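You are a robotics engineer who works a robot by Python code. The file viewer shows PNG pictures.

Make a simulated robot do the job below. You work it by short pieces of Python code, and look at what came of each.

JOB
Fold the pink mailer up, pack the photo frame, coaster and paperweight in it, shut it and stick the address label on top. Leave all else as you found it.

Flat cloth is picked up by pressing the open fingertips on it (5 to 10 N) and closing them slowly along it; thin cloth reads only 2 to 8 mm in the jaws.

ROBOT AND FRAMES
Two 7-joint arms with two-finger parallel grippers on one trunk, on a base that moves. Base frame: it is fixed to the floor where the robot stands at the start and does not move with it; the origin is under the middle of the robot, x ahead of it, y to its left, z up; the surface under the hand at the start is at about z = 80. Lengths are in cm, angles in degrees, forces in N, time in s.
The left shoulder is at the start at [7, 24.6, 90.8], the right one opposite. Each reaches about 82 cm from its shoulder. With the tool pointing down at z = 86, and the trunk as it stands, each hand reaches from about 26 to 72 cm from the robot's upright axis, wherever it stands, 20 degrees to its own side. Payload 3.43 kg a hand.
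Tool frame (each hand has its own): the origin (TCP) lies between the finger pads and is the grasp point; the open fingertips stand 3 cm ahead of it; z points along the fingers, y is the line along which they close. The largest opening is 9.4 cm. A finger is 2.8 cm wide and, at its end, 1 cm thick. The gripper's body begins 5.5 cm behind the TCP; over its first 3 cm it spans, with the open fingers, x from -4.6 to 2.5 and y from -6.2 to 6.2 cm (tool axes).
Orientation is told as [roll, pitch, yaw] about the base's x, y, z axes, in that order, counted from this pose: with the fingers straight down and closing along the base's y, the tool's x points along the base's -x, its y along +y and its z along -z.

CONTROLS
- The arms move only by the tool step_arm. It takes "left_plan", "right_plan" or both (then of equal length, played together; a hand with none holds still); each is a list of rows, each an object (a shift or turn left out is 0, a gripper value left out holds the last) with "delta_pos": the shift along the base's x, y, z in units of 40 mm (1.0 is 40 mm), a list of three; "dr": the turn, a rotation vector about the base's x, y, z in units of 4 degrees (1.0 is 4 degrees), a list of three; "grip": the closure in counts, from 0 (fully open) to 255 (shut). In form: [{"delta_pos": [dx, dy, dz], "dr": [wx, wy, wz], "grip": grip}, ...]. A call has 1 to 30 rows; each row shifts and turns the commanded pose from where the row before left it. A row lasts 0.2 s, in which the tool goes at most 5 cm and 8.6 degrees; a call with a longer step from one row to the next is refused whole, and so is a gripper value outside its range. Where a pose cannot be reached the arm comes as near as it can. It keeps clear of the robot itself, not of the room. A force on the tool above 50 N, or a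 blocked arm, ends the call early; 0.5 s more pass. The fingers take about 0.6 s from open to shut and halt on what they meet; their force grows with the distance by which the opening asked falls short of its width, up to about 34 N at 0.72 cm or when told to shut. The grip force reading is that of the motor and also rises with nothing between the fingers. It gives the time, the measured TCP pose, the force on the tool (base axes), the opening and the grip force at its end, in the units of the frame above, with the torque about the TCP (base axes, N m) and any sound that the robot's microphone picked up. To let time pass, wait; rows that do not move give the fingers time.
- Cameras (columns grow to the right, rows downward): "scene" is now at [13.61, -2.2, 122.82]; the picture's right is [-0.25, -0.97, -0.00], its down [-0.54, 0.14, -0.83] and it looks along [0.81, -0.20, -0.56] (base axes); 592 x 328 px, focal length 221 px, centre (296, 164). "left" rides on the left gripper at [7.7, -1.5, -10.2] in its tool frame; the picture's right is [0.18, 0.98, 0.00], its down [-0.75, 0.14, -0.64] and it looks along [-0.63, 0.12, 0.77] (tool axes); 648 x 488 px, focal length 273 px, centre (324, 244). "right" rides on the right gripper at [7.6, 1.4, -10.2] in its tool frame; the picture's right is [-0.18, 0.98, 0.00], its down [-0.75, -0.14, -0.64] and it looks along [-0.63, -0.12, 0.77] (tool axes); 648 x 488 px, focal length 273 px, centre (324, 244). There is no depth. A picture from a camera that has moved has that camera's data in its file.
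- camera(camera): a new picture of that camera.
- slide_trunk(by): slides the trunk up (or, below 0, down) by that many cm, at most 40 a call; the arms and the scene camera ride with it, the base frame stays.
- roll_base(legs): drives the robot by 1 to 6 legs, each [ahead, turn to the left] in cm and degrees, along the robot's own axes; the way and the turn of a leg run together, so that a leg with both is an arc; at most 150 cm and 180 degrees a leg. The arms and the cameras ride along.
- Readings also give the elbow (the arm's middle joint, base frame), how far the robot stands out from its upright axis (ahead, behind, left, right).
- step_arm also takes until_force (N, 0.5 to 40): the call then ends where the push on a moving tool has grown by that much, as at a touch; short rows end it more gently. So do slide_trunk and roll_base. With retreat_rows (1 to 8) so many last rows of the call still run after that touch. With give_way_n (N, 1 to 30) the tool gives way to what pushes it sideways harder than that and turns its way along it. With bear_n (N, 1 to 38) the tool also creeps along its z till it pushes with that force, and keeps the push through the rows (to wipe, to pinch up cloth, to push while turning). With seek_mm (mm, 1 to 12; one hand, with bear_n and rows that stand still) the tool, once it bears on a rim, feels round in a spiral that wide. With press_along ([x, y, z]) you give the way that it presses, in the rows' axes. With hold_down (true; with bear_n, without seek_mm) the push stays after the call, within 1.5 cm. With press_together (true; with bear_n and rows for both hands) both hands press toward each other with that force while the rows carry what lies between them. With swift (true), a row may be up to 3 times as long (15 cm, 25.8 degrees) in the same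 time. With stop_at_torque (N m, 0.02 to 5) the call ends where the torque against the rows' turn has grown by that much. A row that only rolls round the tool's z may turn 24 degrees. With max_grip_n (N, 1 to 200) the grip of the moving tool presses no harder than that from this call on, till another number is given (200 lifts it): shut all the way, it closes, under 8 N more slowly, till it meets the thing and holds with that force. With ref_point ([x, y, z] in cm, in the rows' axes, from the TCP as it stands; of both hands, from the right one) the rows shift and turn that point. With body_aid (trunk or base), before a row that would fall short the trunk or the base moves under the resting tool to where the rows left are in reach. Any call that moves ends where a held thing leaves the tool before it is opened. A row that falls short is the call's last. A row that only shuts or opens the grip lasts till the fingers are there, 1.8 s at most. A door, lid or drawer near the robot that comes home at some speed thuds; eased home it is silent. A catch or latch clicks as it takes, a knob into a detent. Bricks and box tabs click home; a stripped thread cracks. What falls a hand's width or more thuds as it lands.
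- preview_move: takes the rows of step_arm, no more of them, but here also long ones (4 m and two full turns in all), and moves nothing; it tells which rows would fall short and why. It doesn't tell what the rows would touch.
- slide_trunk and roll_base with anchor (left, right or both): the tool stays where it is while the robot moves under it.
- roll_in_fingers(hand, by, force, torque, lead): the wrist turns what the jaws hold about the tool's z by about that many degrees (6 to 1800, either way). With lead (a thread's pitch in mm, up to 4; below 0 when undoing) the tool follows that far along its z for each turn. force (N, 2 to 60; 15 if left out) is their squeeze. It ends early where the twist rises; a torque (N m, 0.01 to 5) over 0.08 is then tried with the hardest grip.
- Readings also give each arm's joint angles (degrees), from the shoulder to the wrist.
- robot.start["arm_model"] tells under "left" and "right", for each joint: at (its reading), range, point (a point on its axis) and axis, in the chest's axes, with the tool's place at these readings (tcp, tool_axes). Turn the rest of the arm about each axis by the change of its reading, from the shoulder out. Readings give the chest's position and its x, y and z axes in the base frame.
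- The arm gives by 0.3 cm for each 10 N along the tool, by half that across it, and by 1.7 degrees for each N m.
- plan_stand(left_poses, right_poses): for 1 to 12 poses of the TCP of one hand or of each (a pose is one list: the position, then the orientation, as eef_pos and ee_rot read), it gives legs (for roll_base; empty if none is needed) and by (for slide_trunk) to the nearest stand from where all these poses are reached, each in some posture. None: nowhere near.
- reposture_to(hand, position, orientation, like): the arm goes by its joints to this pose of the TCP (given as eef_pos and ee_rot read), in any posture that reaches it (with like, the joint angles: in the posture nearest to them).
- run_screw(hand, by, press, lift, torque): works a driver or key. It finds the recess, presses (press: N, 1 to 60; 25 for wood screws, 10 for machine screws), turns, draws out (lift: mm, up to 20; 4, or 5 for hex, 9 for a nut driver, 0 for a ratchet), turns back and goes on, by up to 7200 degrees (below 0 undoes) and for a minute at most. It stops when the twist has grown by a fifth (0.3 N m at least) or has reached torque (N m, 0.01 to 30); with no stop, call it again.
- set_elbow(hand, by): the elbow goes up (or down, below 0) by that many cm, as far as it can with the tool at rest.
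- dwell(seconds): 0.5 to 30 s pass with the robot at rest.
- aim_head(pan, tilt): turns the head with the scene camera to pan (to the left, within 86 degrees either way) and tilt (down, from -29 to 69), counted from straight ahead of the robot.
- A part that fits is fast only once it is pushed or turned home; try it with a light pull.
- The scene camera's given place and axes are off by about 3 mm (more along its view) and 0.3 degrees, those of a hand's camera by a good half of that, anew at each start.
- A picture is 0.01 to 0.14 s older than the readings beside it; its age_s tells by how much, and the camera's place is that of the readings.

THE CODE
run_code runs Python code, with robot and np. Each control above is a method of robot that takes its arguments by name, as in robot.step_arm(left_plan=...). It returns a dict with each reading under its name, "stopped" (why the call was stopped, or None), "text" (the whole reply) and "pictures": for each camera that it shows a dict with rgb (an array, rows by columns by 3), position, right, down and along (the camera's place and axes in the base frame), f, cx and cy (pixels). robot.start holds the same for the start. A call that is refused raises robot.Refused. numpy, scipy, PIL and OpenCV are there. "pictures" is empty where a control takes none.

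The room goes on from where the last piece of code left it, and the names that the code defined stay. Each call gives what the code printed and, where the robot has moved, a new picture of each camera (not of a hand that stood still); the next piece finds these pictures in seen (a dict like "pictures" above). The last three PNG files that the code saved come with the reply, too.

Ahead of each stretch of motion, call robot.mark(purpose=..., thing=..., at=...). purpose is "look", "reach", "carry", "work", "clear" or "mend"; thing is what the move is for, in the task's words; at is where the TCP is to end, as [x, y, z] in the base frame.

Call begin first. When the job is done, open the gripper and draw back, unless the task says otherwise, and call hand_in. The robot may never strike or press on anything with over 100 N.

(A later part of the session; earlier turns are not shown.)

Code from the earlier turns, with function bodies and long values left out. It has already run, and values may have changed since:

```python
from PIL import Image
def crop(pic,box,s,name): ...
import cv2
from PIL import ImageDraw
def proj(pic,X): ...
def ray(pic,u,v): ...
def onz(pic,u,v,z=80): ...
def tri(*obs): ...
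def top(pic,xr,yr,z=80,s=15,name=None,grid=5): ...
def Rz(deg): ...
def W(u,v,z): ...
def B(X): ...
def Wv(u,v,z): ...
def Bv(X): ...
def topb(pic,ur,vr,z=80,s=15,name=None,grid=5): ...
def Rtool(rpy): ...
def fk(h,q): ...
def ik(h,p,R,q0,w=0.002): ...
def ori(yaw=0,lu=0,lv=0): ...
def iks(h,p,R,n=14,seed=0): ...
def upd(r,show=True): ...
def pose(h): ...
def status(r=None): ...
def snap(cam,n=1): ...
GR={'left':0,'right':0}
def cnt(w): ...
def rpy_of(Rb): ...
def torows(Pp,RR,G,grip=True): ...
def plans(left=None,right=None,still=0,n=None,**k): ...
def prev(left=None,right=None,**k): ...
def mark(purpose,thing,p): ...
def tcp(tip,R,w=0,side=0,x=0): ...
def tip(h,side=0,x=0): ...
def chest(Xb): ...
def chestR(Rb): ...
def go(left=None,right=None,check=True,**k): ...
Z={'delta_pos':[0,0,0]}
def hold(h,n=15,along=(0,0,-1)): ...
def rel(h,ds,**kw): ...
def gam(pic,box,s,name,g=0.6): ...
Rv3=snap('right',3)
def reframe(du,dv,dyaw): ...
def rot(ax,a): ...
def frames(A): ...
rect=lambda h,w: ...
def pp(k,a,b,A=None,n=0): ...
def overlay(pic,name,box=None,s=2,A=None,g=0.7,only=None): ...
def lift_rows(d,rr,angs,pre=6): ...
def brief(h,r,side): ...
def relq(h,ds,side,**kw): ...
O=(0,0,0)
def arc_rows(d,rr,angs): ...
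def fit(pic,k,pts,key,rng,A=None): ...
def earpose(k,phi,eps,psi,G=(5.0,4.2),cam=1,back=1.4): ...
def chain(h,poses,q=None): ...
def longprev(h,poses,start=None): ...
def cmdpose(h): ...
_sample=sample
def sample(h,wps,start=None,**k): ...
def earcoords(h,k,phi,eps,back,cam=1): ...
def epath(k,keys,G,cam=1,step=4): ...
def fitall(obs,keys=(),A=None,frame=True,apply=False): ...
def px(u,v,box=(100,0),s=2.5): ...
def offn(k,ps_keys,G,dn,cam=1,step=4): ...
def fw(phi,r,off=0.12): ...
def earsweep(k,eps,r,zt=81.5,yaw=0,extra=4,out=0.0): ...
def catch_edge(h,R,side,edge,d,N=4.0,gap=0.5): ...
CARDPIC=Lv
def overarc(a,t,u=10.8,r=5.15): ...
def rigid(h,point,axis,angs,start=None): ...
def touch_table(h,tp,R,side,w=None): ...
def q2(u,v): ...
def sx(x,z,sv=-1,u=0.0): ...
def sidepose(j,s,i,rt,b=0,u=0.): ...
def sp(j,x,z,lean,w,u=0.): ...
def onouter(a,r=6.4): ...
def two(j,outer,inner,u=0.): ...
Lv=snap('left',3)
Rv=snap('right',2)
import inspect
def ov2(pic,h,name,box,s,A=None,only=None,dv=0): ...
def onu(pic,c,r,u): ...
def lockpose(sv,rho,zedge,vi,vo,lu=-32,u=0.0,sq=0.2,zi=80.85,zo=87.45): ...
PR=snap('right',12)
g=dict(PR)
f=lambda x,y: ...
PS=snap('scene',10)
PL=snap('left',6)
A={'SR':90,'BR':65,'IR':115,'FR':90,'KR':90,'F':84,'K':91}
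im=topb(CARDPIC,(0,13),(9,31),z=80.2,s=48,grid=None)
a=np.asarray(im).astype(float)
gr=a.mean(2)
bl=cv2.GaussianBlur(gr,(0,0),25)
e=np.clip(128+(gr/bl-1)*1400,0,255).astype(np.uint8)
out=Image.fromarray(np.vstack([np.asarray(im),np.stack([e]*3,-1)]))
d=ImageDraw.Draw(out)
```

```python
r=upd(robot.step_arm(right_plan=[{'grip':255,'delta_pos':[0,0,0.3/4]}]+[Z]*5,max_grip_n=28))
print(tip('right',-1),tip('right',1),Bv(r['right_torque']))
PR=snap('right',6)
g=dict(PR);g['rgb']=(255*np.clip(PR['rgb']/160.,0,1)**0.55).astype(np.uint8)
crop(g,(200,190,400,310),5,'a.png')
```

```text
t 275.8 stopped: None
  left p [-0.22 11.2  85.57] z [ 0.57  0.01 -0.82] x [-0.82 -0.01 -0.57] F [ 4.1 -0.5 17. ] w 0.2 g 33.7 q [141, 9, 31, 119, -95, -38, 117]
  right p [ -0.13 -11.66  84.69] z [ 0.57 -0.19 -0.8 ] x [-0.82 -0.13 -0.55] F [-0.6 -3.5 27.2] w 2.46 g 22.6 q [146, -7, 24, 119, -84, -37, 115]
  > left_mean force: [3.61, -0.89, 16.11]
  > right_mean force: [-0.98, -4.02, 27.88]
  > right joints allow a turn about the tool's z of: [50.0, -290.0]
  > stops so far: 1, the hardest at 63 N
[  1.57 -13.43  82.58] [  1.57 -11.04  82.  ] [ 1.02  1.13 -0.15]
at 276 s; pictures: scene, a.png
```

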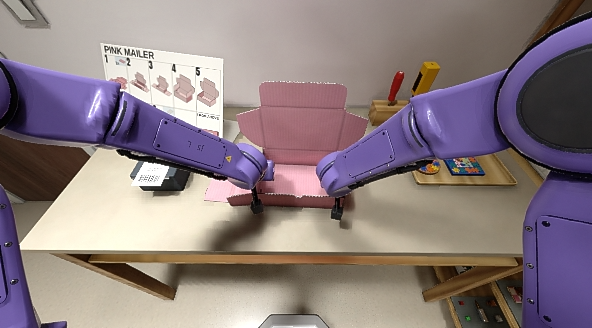

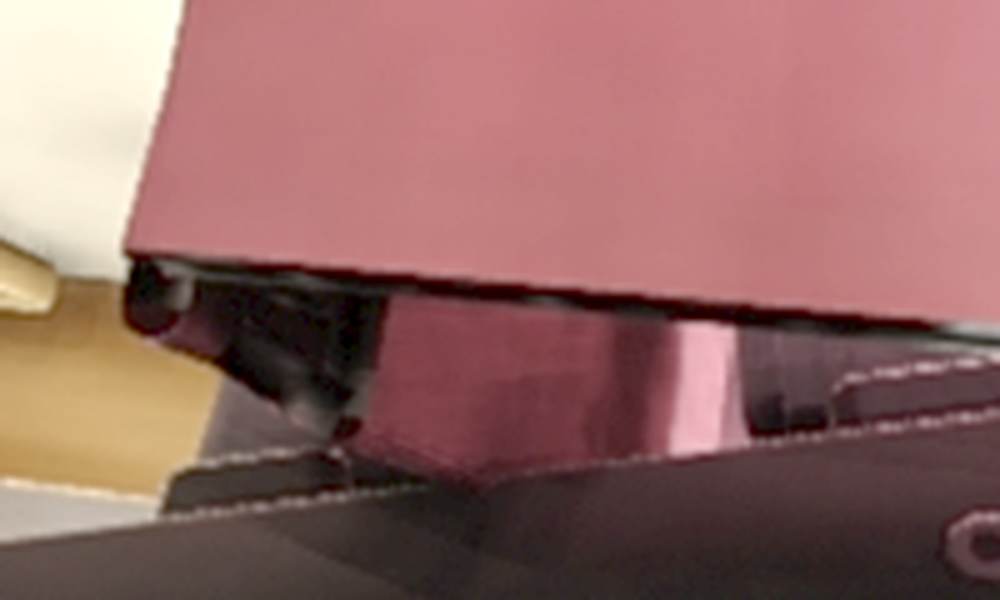

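```python
ims=[Image.fromarray(globals()[n]['rgb'].astype(np.uint8)) for n in ['Rv','Rv2','Rv3','Lv']]
o=Image.new('RGB',(1296,976))
for i,m in enumerate(ims): o.paste(m,((i%2)*648,(i//2)*488))
o.save('a.png')
crop(CARDPIC,(575,70,648,165),10,'b.png')
crop(CARDPIC,(240,0,310,150),6.5,'c.png')
```

```text
at 276 s; pictures: a.png, b.png, c.png
```

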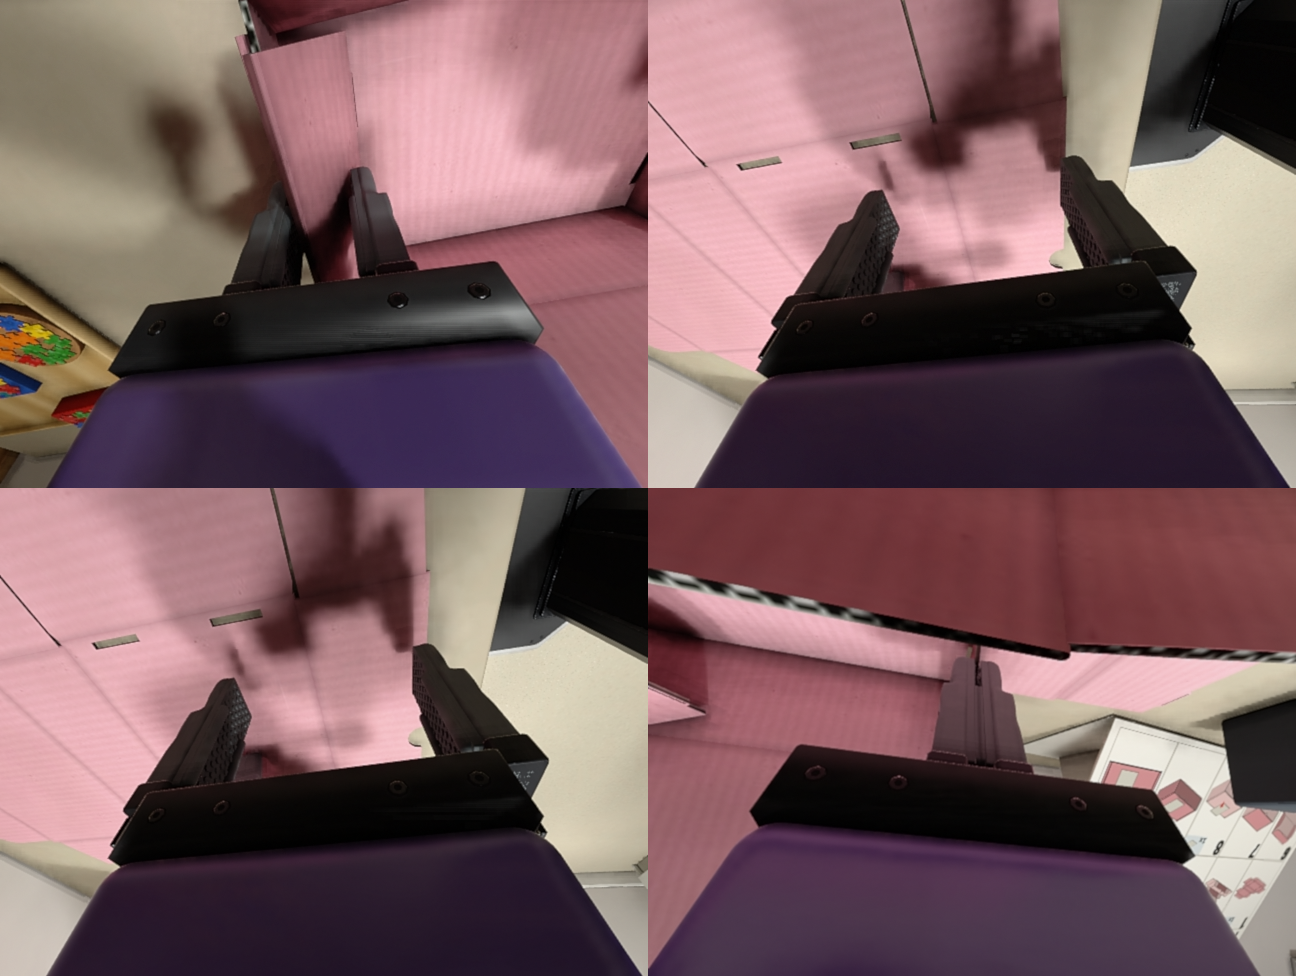

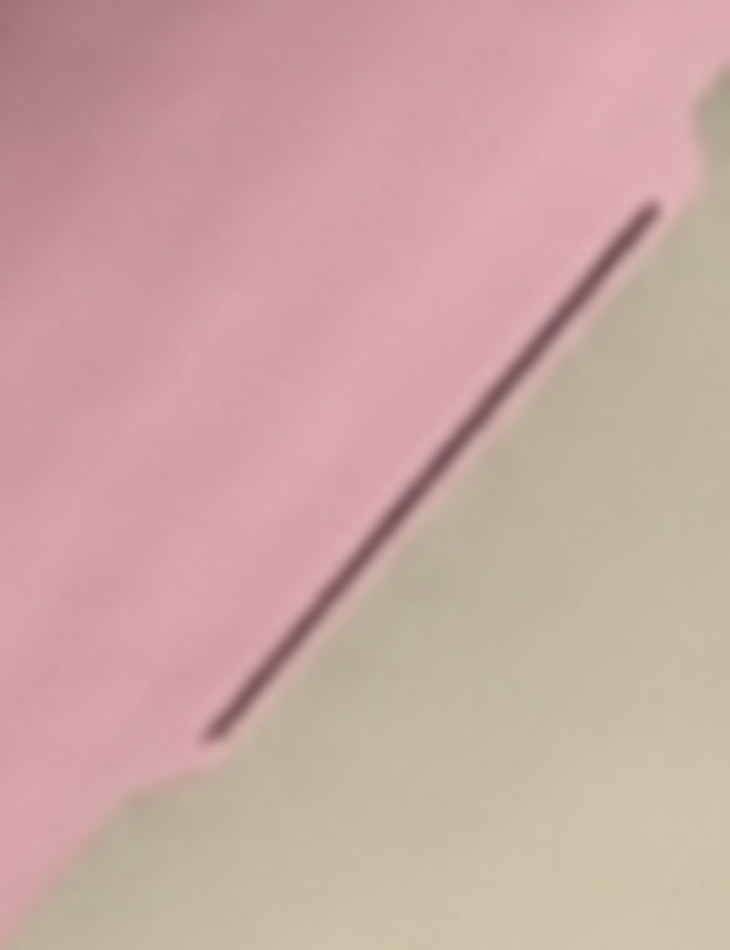

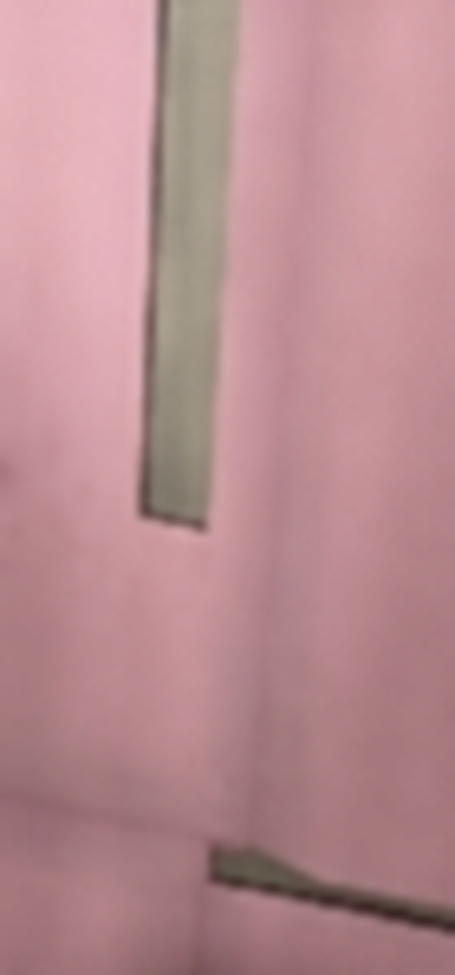

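```python
crop(Rv,(330,50,380,135),11,'a.png')
crop(Lv,(0,170,80,240),12,'b.png')
print(B(Rv3['position']))
im=topb(Rv3,(-9,9),(-16,-9.5),z=80.2,s=60,grid=None);im=im.rotate(90,expand=True);im.save('c.png')
```

```text
[-10.82 -17.83  96.45]
at 276 s; pictures: a.png, b.png, c.png
```

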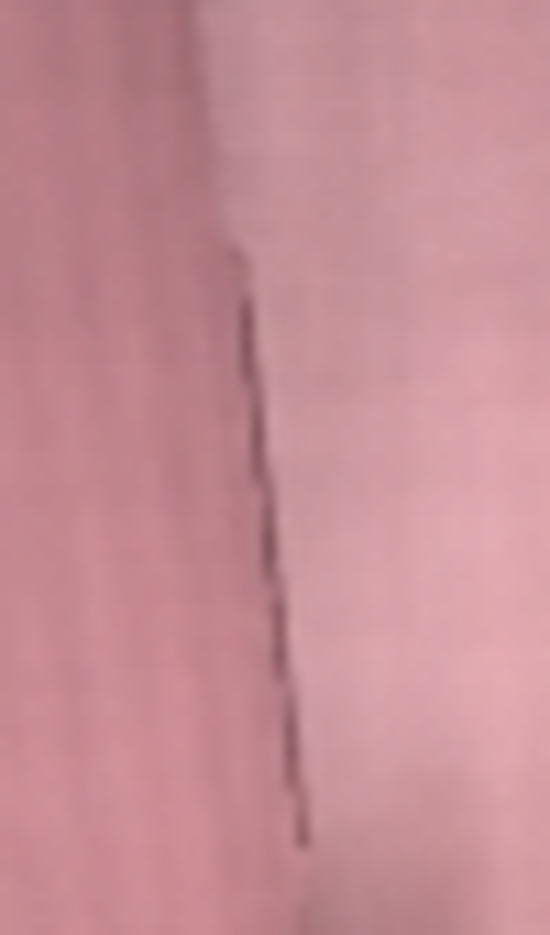

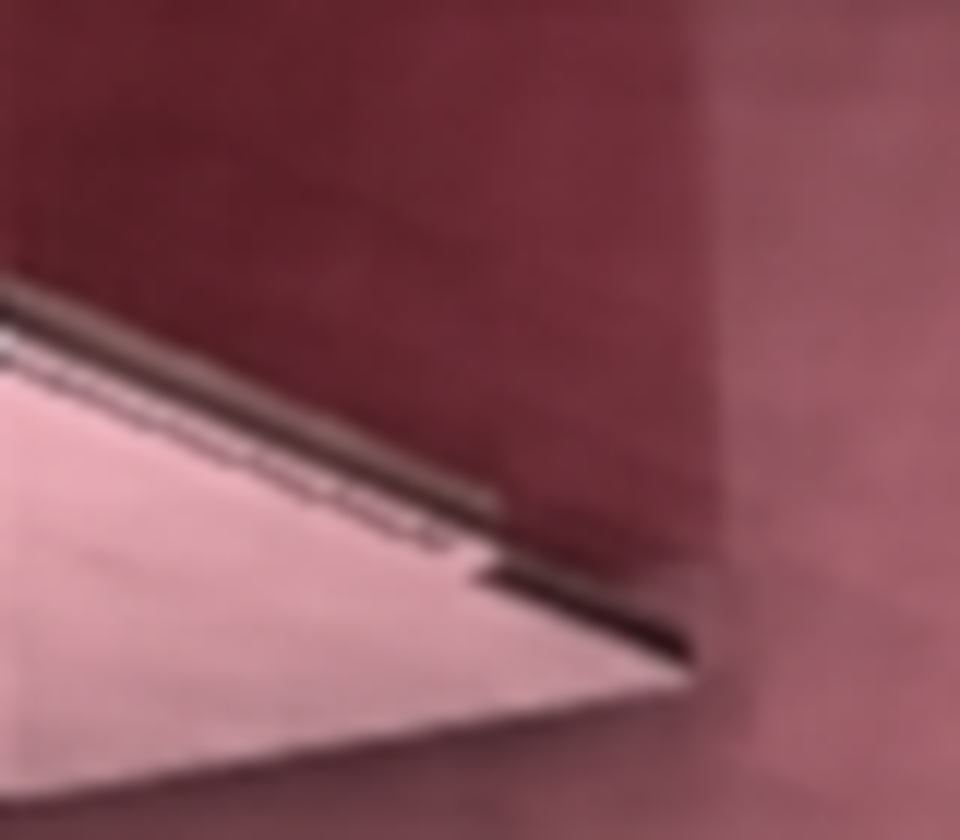

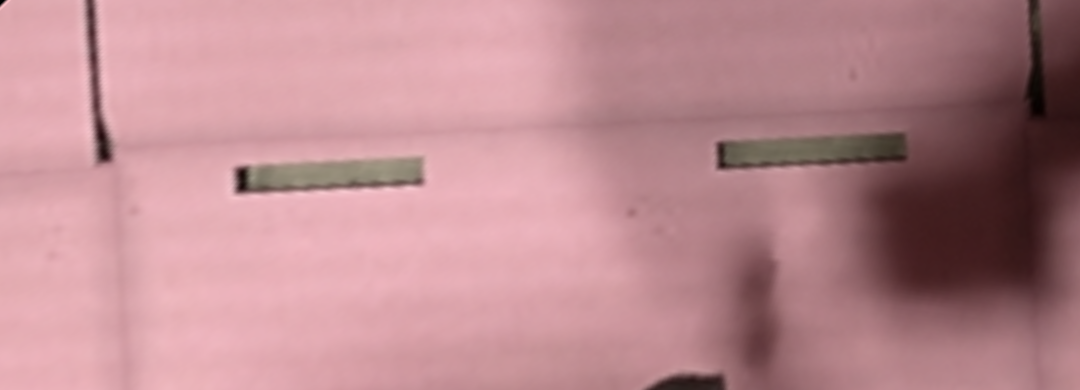

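```python
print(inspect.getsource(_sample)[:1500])
def gc(w): return int(round(255*(1-w/9.4)))
def rows(ds,ws=None):
    out=[]
    for i,d in enumerate(ds):
        x={'delta_pos':(Wv(*d)/4).tolist()}
        if ws is not None: x['grip']=gc(ws[i])
        out.append(x)
    return out
r=upd(robot.step_arm(right_plan=rows([[0,0.04,0.5],[0,0.06,0.5],[0,0.12,0.05],O,O],[2.4,2.7,3.0,3.0,3.0]),max_grip_n=200));GR['right']=gc(3.0)
print(tip('right',-1),tip('right',1),Bv(r['right_torque']))
r=rel('right',[[0,0,-0.22]]*4+[O]*2,until_force=30)
print(tip('right',-1),tip('right',1),Bv(r['right_torque']))
PR=snap('right',4)
g=dict(PR);g['rgb']=(255*np.clip(PR['rgb']/160.,0,1)**0.55).astype(np.uint8)
crop(g,(200,190,400,310),5,'a.png')
```

```text
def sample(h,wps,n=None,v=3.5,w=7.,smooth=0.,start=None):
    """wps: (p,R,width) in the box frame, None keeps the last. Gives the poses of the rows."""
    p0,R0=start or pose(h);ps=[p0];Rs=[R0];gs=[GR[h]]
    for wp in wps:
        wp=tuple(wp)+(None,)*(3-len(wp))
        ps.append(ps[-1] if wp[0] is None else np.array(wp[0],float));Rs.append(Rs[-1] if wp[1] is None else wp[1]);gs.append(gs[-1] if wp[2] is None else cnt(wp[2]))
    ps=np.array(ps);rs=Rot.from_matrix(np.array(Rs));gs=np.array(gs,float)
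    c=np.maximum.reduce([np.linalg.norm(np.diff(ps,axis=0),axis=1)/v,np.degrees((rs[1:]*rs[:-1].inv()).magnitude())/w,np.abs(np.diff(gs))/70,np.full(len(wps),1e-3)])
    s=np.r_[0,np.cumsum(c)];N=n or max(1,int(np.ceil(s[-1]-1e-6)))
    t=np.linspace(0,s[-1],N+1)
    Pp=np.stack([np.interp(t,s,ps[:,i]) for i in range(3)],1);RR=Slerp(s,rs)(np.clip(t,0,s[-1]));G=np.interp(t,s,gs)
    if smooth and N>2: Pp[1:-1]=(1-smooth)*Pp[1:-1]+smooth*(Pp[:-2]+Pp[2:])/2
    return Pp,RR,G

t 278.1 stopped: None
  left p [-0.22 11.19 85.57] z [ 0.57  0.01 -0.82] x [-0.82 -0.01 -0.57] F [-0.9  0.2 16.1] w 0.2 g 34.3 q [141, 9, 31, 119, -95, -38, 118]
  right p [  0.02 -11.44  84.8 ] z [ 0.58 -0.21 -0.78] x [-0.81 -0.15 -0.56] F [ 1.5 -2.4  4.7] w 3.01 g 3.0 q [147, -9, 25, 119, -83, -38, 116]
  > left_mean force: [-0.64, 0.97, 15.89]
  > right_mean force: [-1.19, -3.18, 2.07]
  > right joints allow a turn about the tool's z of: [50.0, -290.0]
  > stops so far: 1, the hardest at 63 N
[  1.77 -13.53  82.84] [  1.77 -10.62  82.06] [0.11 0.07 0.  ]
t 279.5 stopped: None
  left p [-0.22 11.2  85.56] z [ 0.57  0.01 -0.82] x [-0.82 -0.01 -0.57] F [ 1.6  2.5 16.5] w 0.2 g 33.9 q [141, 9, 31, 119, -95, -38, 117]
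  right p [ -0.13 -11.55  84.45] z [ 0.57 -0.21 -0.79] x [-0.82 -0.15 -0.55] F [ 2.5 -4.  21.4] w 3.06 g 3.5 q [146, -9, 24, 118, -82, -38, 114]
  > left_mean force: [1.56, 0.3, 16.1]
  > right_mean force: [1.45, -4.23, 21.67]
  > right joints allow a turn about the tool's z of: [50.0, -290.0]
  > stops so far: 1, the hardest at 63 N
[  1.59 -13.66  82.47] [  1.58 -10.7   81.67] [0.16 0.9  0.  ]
at 280 s; pictures: scene, right, a.png
```

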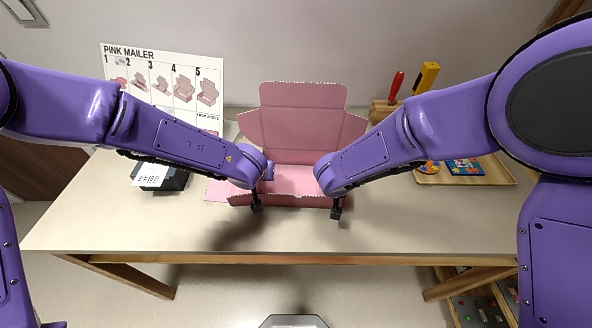

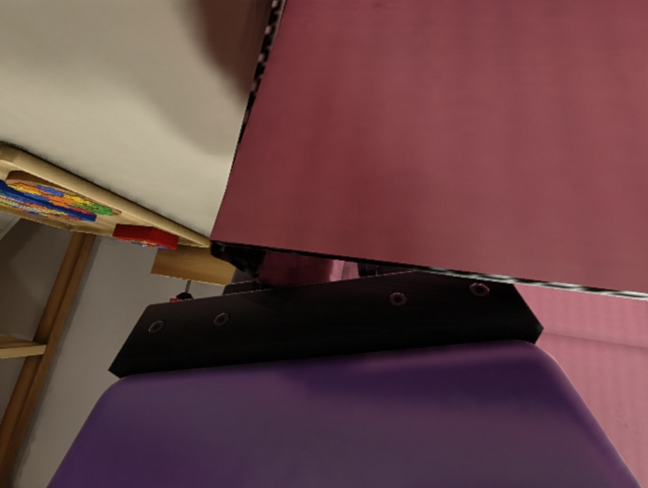

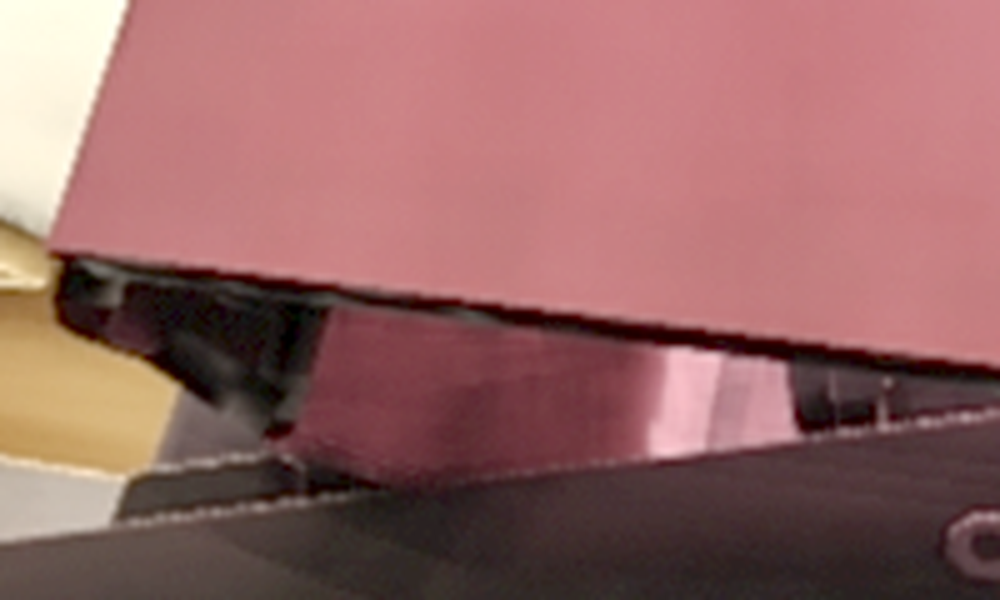

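```python
n=14
r=upd(robot.step_arm(right_plan=rows([[0,-0.22/n,0]]*n+[O]*2,list(np.linspace(3.0,2.2,n+1)[1:])+[2.2]*2)));GR['right']=gc(2.2)
print(tip('right',-1),tip('right',1),Bv(r['right_torque']))
PR=snap('right',4)
g=dict(PR);g['rgb']=(255*np.clip(PR['rgb']/160.,0,1)**0.55).astype(np.uint8)
crop(g,(200,190,400,310),5,'a.png')
```

```text
t 283.4 stopped: None
  left p [-0.23 11.21 85.56] z [ 0.57  0.01 -0.82] x [-0.82 -0.01 -0.57] F [ 2.4  0.3 15. ] w 0.2 g 33.6 q [141, 9, 31, 119, -95, -38, 117]
  right p [ -0.22 -11.6   84.49] z [ 0.57 -0.21 -0.8 ] x [-0.82 -0.14 -0.55] F [ 1.2 -2.9 23.9] w 2.57 g 15.5 q [146, -8, 24, 118, -83, -38, 115]
  > left_mean force: [2.45, -0.13, 14.89]
  > right_mean force: [-0.36, -3.0, 22.36]
  > right joints allow a turn about the tool's z of: [50.0, -290.0]
  > stops so far: 1, the hardest at 63 N
[  1.48 -13.46  82.42] [  1.5  -10.98  81.79] [ 0.61  1.36 -0.15]
at 283 s; pictures: scene, right, a.png
```

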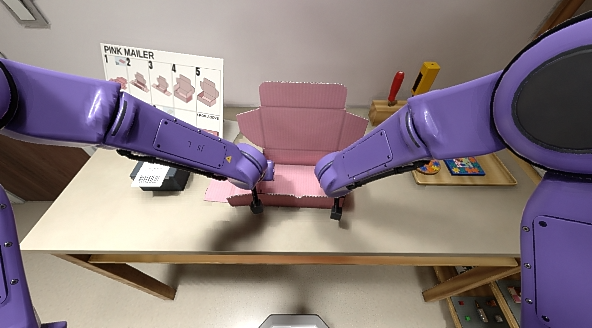

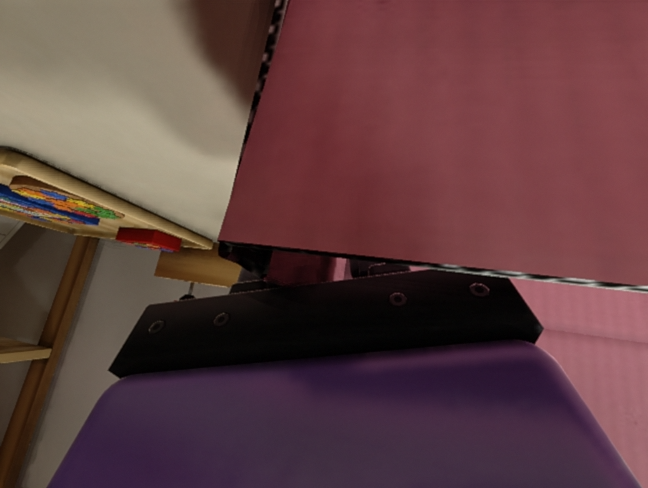

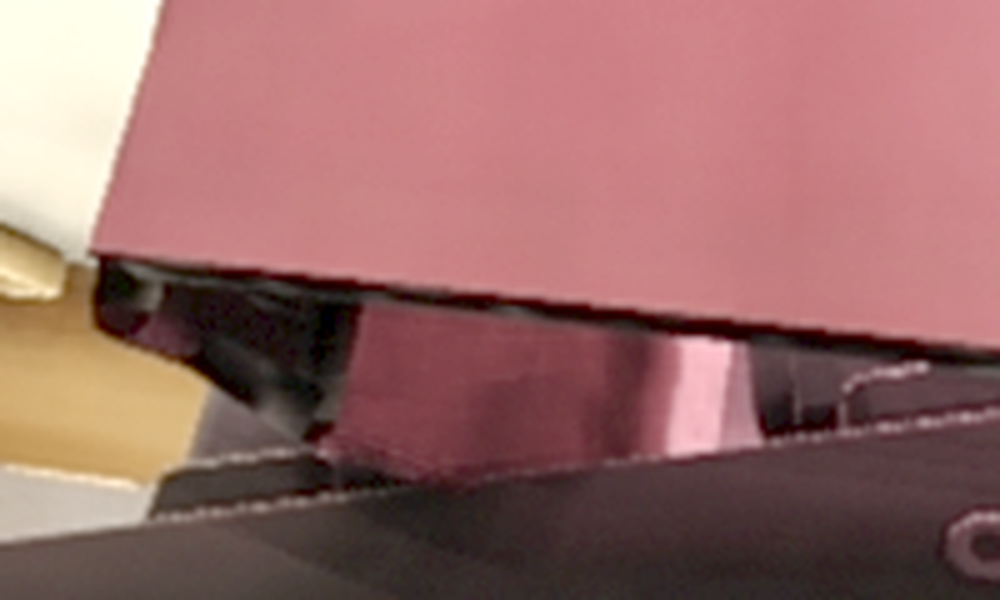

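```python
def astride(sv,rho,lu,utip,zin,vi,w):
    """inner fingertip (its inner edge) at |v|=vi, height zin"""
    R=rot([1,0,0],sv*rho)@ori(0,lu=lu)
    return (tcp([utip,sv*vi,zin],R,w,-sv),R,w)
print(tip('right',1),cmdpose('right')[0])
wp=[astride(-1,15,-35,1.7,82.3,10.85,3.0),astride(-1,17,-28,2.0,82.2,10.6,3.7),astride(-1,25,-10,3.0,82.0,10.5,4.6)]
for p,R,w in wp:
    y=R[:,1];print(p,R[:,2],'outer clearance',(np.array([0,-12.1,87.45])-p)@y+w/2,'cam',p+R@[7.6,1.4,-10.2])
mark('look','mailer: right tabs',wp[-1][0])
r=go(right=wp,v=0.8,w=4,still=2,until_force=30)
print(tip('right',-1),tip('right',1),Bv(r['right_torque']))
PR=snap('right',8)
g=dict(PR);g['rgb']=(255*np.clip(PR['rgb']/220.,0,1)**0.7).astype(np.uint8)
crop(g,(180,0,420,260),4,'a.png')
```

```text
[  1.5  -10.98  81.79] [ -0.09 -11.61  83.92]
[ -0.02 -11.66  85.06] [ 0.57 -0.21 -0.79] outer clearance 0.45967463486068305 cam [-12.1   -9.28  88.56]
[  0.59 -11.59  85.27] [ 0.47 -0.26 -0.84] outer clearance 0.7305914162610789 cam [-10.91  -8.67  90.07]
[  2.48 -11.34  85.65] [ 0.17 -0.42 -0.89] outer clearance 0.8466380142545478 cam [-6.78 -6.38 92.97]
t 287.1 stopped: None
  left p [-0.23 11.21 85.56] z [ 0.57  0.02 -0.82] x [-0.82 -0.01 -0.57] F [-0.9  1.4 17.6] w 0.2 g 34.0 q [141, 9, 31, 119, -95, -38, 118]
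  right p [  2.65 -11.38  85.5 ] z [ 0.19 -0.42 -0.89] x [-0.98 -0.09 -0.17] F [-0.9 -0.2  1. ] w 4.59 g 0.4 q [133, -4, 30, 92, -37, -72, 80]
  > left_mean force: [-1.32, 0.75, 16.75]
  > right_mean force: [-0.15, 0.91, 0.09]
  > right joints allow a turn about the tool's z of: [60.0, -300.0]
  > stops so far: 1, the hardest at 63 N
[  3.23 -14.72  83.84] [  3.2  -10.58  81.85] [0.04 0.04 0.  ]
at 287 s; pictures: scene, right, a.png
```

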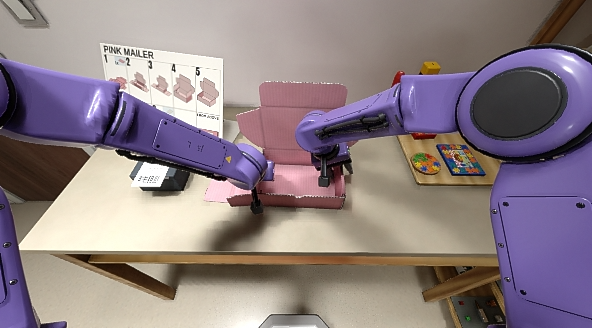

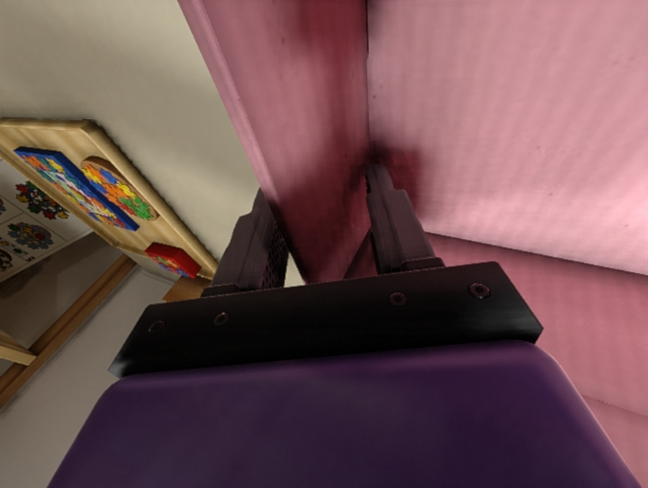

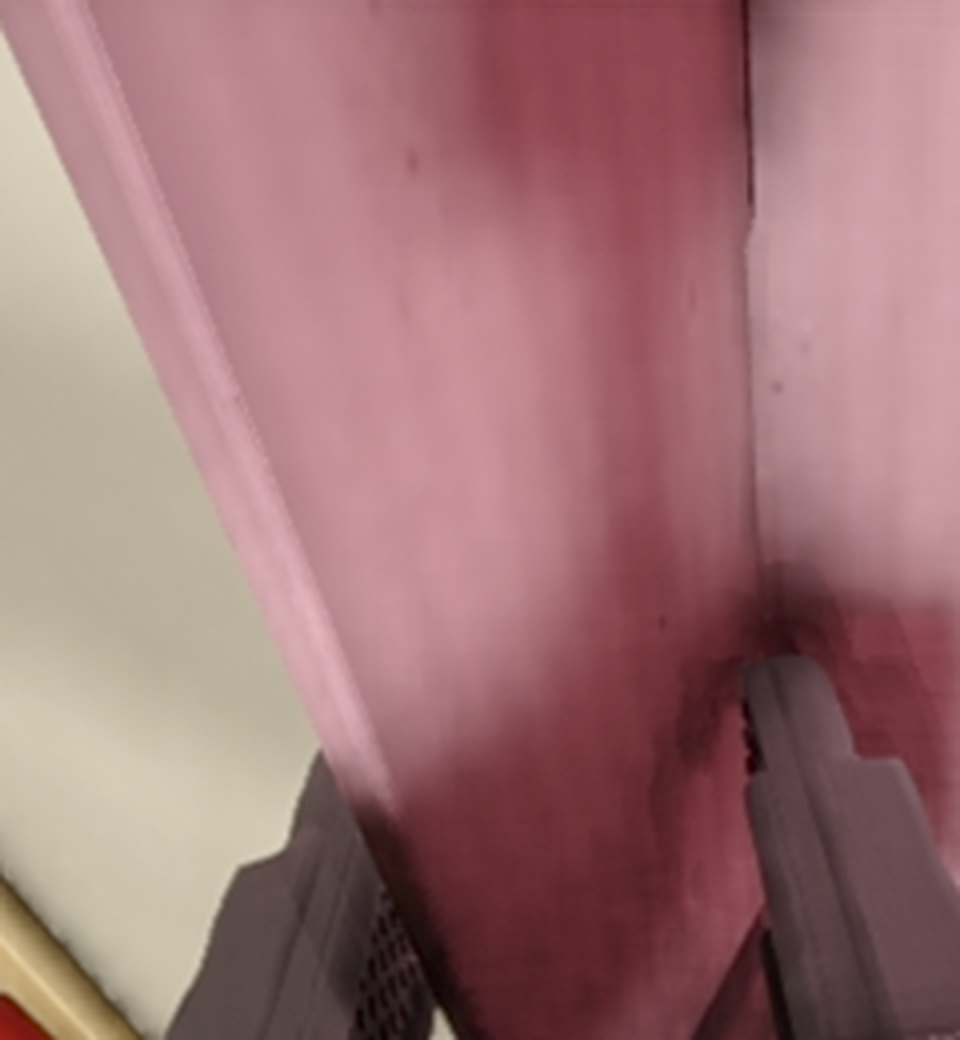

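```python
PR=snap('right',16)
g=dict(PR);g['rgb']=(255*np.clip(PR['rgb']/200.,0,1)**0.7).astype(np.uint8)
crop(g,(340,0,400,100),10,'a.png')
overlay(PR,'b.png',(150,0,450,300),3.3,A={'SR':90,'BR':65,'IR':115,'FR':90,'KR':90,'F':84},only=['SR','BR','IR','base'])
print(B(PR['position']))
for c,r in [(367,0),(368,55),(366.5,65),(369,120)]: print(B(onz(PR,c,r,80.22)),B(onz(PR,c,r,80.45)))
for c,r in [(179,0),(261,188)]: print('outer sil',B(onz(PR,c,r,87.42)))
for c,r in [(203,0),(280,200)]: print('inner crease',B(onz(PR,c,r,87.62)))
print(B(onz(PR,430,234,80.22)),B(onz(PR,648,275,80.22)))
```

```text
[-6.85 -6.47 92.66]
[ -4.46 -10.68  80.22] [ -4.5  -10.61  80.45]
[ -2.73 -10.74  80.22] [ -2.8  -10.66  80.45]
[ -2.36 -10.82  80.22] [ -2.44 -10.74  80.45]
[  0.05 -10.83  80.22] [ -0.08 -10.75  80.45]
outer sil [ -6.2  -12.04  87.42]
outer sil [ -1.46 -12.12  87.42]
inner crease [ -6.17 -11.25  87.62]
inner crease [ -1.28 -11.32  87.62]
[ 7.54 -7.09 80.22] [ 7.49  3.37 80.22]
at 287 s; pictures: a.png, b.png
```

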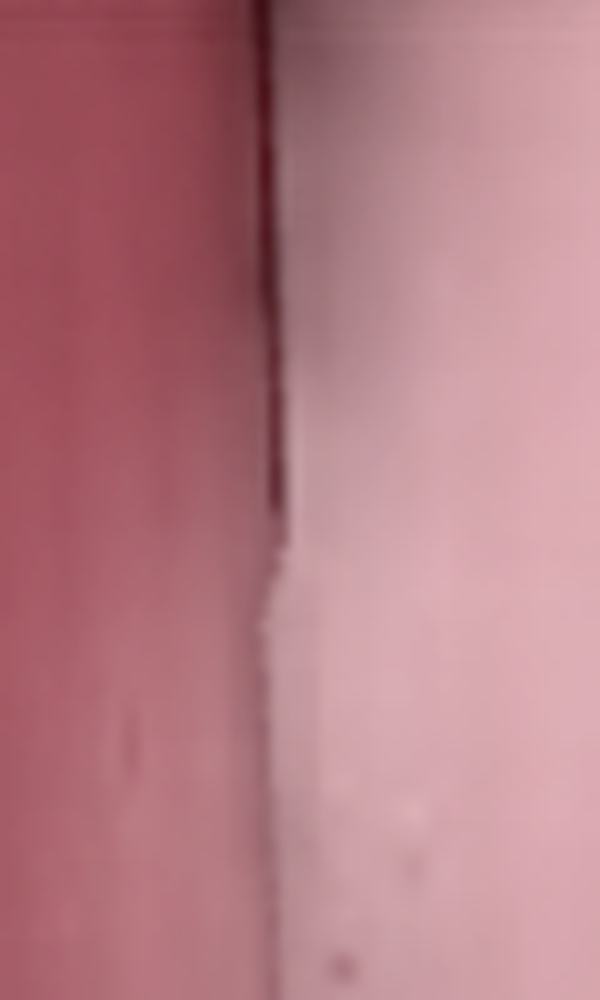

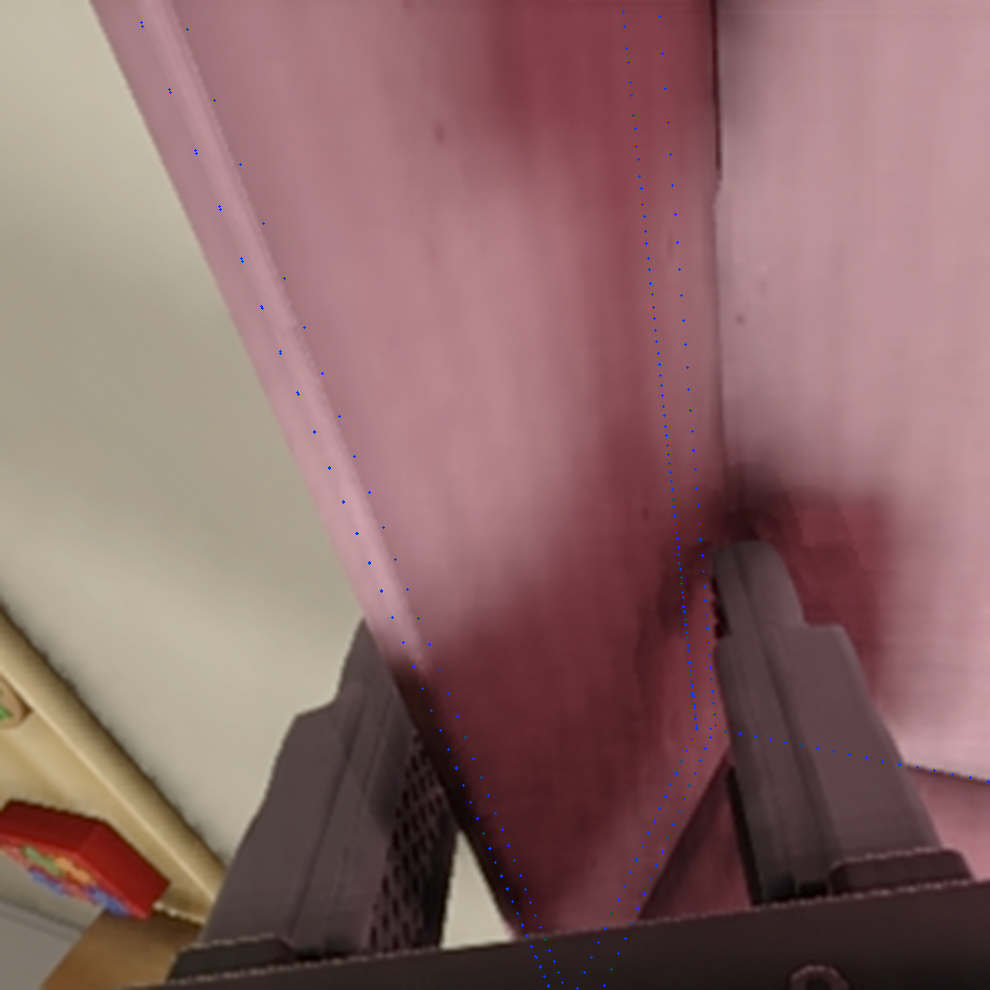

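```python
def sounds(r): return [l for l in r['text'].splitlines() if any(k in l.lower() for k in('sound','click','heard','thud','crack'))]
mark('work','mailer: right tabs into slots',pose('right')[0])
p,R=pose('right');y=R[:,1];w=4.6
shots=[]
def shot():
    P_=snap('right',5);shots.append(P_);return P_
# take up the outer finger's clearance, inner tip stays
r=upd(robot.step_arm(right_plan=rows([y*0.15,y*0.15,O],[4.3,4.0,4.0])),False);w=4.0;brief('right',r,1);print(r['right_gripper_width'],r['right_finger_force'],sounds(r));shot()
for k in range(5):
    # roll about the outer finger's contact, so the inner tip goes out
    p,R=pose('right');c=np.array([0,-12.15,87.45]);a=-1.0
    p2=c+rot([1,0,0],a)@(p-c)+[0,0,-0.06]
    r=upd(robot.step_arm(right_plan=[{'delta_pos':(Wv(*(p2-p))/4).tolist(),'dr':(Wv(a,0,0)/4).tolist()},Z]),False)
    brief('right',r,1);print(r['right_gripper_width'],r['right_finger_force'],sounds(r));shot()
    if sounds(r): break
GR['right']=gc(4.0)
o=Image.new('RGB',(200*len(shots),700))
for i,P_ in enumerate(shots):
    c=int(proj(P_,W(-3,-10.9,80.22))[0])
    im=Image.fromarray((255*np.clip(P_['rgb']/200.,0,1)**0.7).astype(np.uint8)).crop((c-12,0,c+13,87)).resize((200,696),Image.LANCZOS);o.paste(im,(200*i,0))
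o.save('a.png')
```

```text
t 287.7 tip [  3.29 -10.63  81.91] Fmean None F [-1.08 -1.49  1.3 ] 
4.04 1.2 []
t 288.2 tip [  3.32 -10.67  81.87] Fmean None F [-1.23 -3.89  2.9 ] 
4.02 2.5 []
t 289.0 tip [  3.07 -10.85  81.67] Fmean None F [-0.63 -2.1   3.1 ] 
4.02 2.2 []
t 289.5 tip [  3.09 -10.93  81.64] Fmean None F [-2.31 -2.4   2.9 ] 
4.04 2.9 []
t 290.0 tip [  3.09 -10.98  81.6 ] Fmean None F [-0.62 -1.69  4.7 ] 
4.07 3.0 []
t 290.9 tip [  3.1  -11.2   81.53] Fmean None F [ 0.3  -1.26  6.  ] 
4.08 3.2 []
at 291 s; pictures: scene, right, a.png
```

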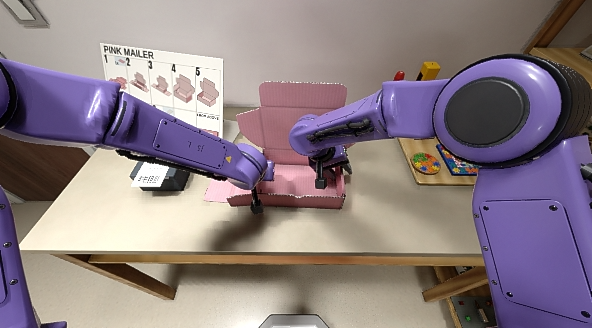

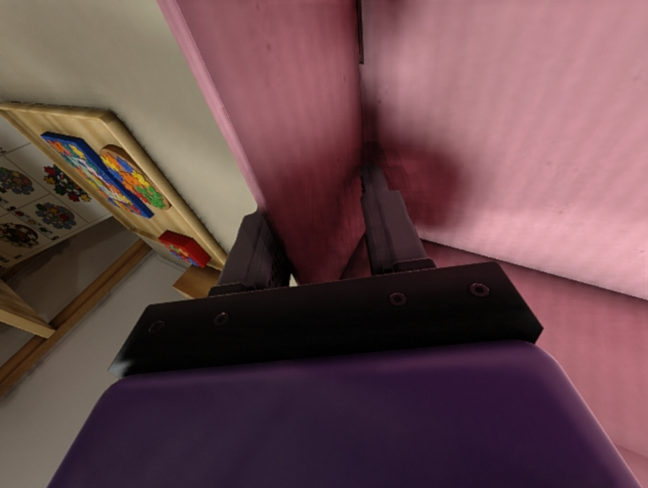

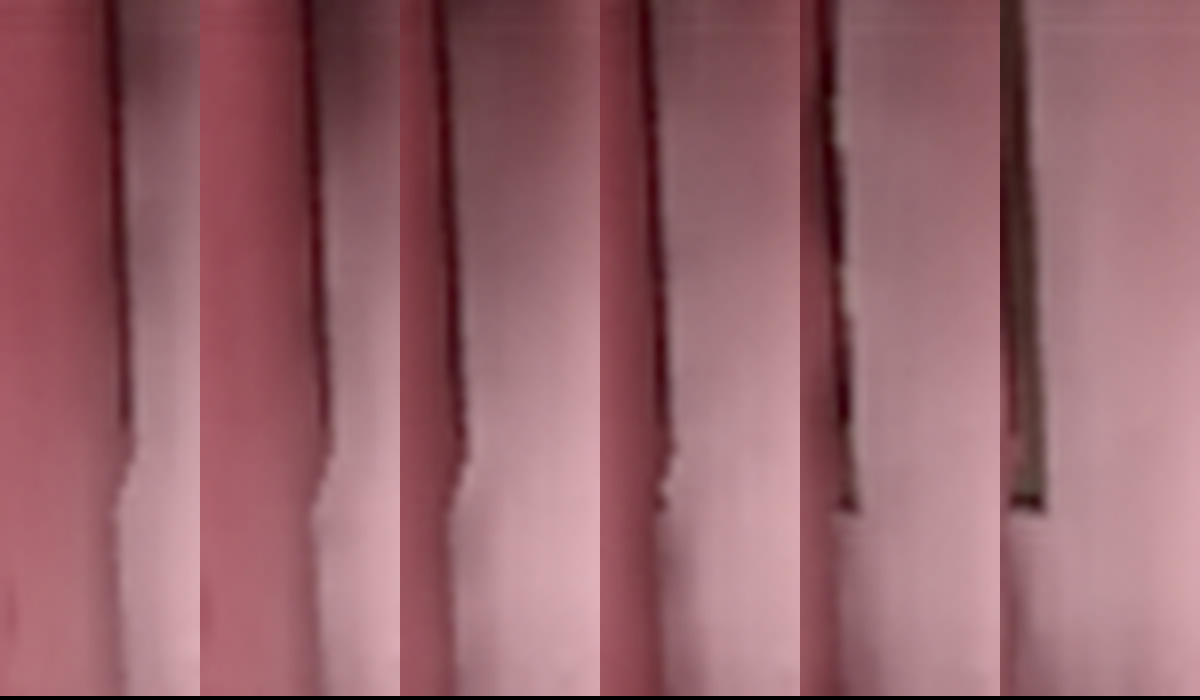

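```python
PR=snap('right',20)
g=dict(PR);g['rgb']=(255*np.clip(PR['rgb']/170.,0,1)**0.6).astype(np.uint8)
crop(g,(340,0,385,85),12,'a.png')
print(B(PR['position']))
im=PR['rgb'].astype(float)
for row in(10,30,50,58,70,80): print(row,[tuple(im[row,c].astype(int)[:2]) for c in range(353,367)])
for c,r in [(362,10),(364,60),(357,10),(360,80)]: print((c,r),B(onz(PR,c,r,80.22)))
for c,r in [(157,0),(261,210)]: print('outer sil',B(onz(PR,c,r,87.42)))
status()
```

```text
[-6.85 -5.9  91.9 ]
10 [(np.int64(62), np.int64(19)), (np.int64(57), np.int64(18)), (np.int64(51), np.int64(17)), (np.int64(39), np.int64(11)), (np.int64(25), np.int64(3)), (np.int64(31), np.int64(12)), (np.int64(29), np.int64(11)), (np.int64(28), np.int64(9)), (np.int64(55), np.int64(31)), (np.int64(91), np.int64(61)), (np.int64(94), np.int64(62)), (np.int64(93), np.int64(59)), (np.int64(92), np.int64(58)), (np.int64(93), np.int64(58))]
30 [(np.int64(78), np.int64(31)), (np.int64(72), np.int64(28)), (np.int64(62), np.int64(23)), (np.int64(52), np.int64(18)), (np.int64(42), np.int64(14)), (np.int64(27), np.int64(4)), (np.int64(34), np.int64(15)), (np.int64(34), np.int64(17)), (np.int64(35), np.int64(16)), (np.int64(60), np.int64(36)), (np.int64(94), np.int64(65)), (np.int64(101), np.int64(68)), (np.int64(104), np.int64(69)), (np.int64(106), np.int64(70))]
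50 [(np.int64(98), np.int64(46)), (np.int64(92), np.int64(42)), (np.int64(90), np.int64(41)), (np.int64(90), np.int64(42)), (np.int64(87), np.int64(41)), (np.int64(81), np.int64(39)), (np.int64(52), np.int64(16)), (np.int64(52), np.int64(24)), (np.int64(49), np.int64(26)), (np.int64(47), np.int64(26)), (np.int64(75), np.int64(49)), (np.int64(114), np.int64(82)), (np.int64(119), np.int64(83)), (np.int64(120), np.int64(83))]
58 [(np.int64(105), np.int64(53)), (np.int64(97), np.int64(47)), (np.int64(91), np.int64(44)), (np.int64(87), np.int64(41)), (np.int64(83), np.int64(38)), (np.int64(78), np.int64(36)), (np.int64(71), np.int64(34)), (np.int64(58), np.int64(29)), (np.int64(51), np.int64(31)), (np.int64(47), np.int64(29)), (np.int64(69), np.int64(46)), (np.int64(115), np.int64(85)), (np.int64(123), np.int64(88)), (np.int64(124), np.int64(86))]
70 [(np.int64(111), np.int64(58)), (np.int64(104), np.int64(53)), (np.int64(98), np.int64(49)), (np.int64(92), np.int64(45)), (np.int64(86), np.int64(41)), (np.int64(81), np.int64(40)), (np.int64(84), np.int64(46)), (np.int64(93), np.int64(55)), (np.int64(102), np.int64(64)), (np.int64(114), np.int64(74)), (np.int64(120), np.int64(81)), (np.int64(122), np.int64(82)), (np.int64(127), np.int64(87)), (np.int64(132), np.int64(91))]
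80 [(np.int64(113), np.int64(59)), (np.int64(108), np.int64(55)), (np.int64(102), np.int64(51)), (np.int64(96), np.int64(47)), (np.int64(91), np.int64(45)), (np.int64(83), np.int64(40)), (np.int64(74), np.int64(35)), (np.int64(80), np.int64(43)), (np.int64(87), np.int64(50)), (np.int64(95), np.int64(58)), (np.int64(103), np.int64(65)), (np.int64(107), np.int64(68)), (np.int64(113), np.int64(74)), (np.int64(119), np.int64(79))]
(362, 10) [ -4.22 -11.18  80.22]
(364, 60) [ -2.63 -11.21  80.22]
(357, 10) [ -4.23 -11.37  80.22]
(360, 80) [ -1.87 -11.44  80.22]
outer sil [ -6.26 -12.14  87.42]
outer sil [ -0.61 -12.13  87.42]
t 290.9 stopped: None
  left p [-0.23 11.2  85.56] z [ 0.57  0.02 -0.82] x [-0.82 -0.01 -0.57] F [-1.2  0.6 17.8] w 0.2 g 34.1 q [141, 9, 31, 119, -95, -38, 118]
  right p [  2.53 -11.46  85.1 ] z [ 0.2  -0.5  -0.84] x [-0.98 -0.11 -0.17] F [ 0.3 -1.3  6. ] w 4.08 g 3.2 q [132, -8, 29, 90, -35, -75, 81]
  > right joints allow a turn about the tool's z of: [50.0, -300.0]
  > stops so far: 1, the hardest at 63 N
at 291 s; pictures: a.png
```

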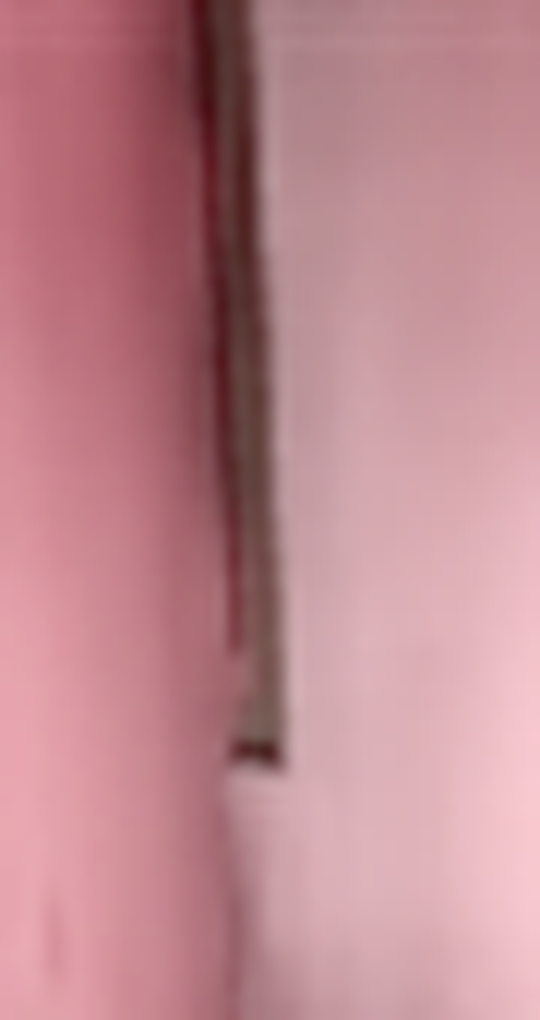

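```python
r=upd(robot.step_arm(right_plan=[{'grip':255}]+[Z]*2,max_grip_n=10));GR['right']=255
print(tip('right',1),Bv(r['right_torque']),sounds(r))
PR=snap('right',20)
g=dict(PR);g['rgb']=(255*np.clip(PR['rgb']/170.,0,1)**0.6).astype(np.uint8)
crop(g,(340,0,385,85),12,'a.png')
im=PR['rgb'].astype(int)
for row in(30,50,58): print(row,[im[row,c,0].item() for c in range(353,372)],[im[row,c,1].item() for c in range(353,372)])
```

```text
t 291.9 stopped: None
  left p [-0.23 11.2  85.56] z [ 0.57  0.02 -0.82] x [-0.82 -0.01 -0.57] F [ 0.3  0.2 16.1] w 0.2 g 33.6 q [141, 9, 31, 119, -95, -38, 118]
  right p [  2.52 -11.47  85.11] z [ 0.19 -0.49 -0.85] x [-0.98 -0.1  -0.16] F [ 0.7 -1.8  5. ] w 4.0 g 8.2 q [132, -8, 29, 90, -35, -75, 81]
  > left_mean force: [-0.27, 0.76, 16.65]
  > right_mean force: [-0.41, -1.91, 5.21]
  > right joints allow a turn about the tool's z of: [50.0, -300.0]
  > stops so far: 1, the hardest at 63 N
[  3.09 -11.23  81.56] [ 0.28 -0.09 -0.06] []
30 [77, 72, 65, 57, 46, 28, 32, 34, 42, 73, 101, 106, 108, 109, 110, 114, 116, 119, 119] [30, 28, 24, 22, 17, 6, 14, 17, 21, 46, 69, 71, 72, 72, 73, 75, 77, 79, 78]
50 [99, 92, 91, 91, 88, 81, 53, 56, 50, 52, 86, 114, 119, 121, 124, 127, 130, 134, 134] [46, 42, 42, 42, 42, 39, 17, 28, 26, 30, 59, 81, 83, 83, 86, 88, 91, 93, 93]
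58 [106, 98, 93, 88, 83, 79, 72, 56, 46, 42, 68, 116, 123, 124, 126, 127, 131, 134, 135] [53, 47, 44, 42, 38, 37, 37, 30, 27, 25, 45, 85, 87, 86, 87, 88, 91, 93, 93]
at 292 s; pictures: scene, a.png
```

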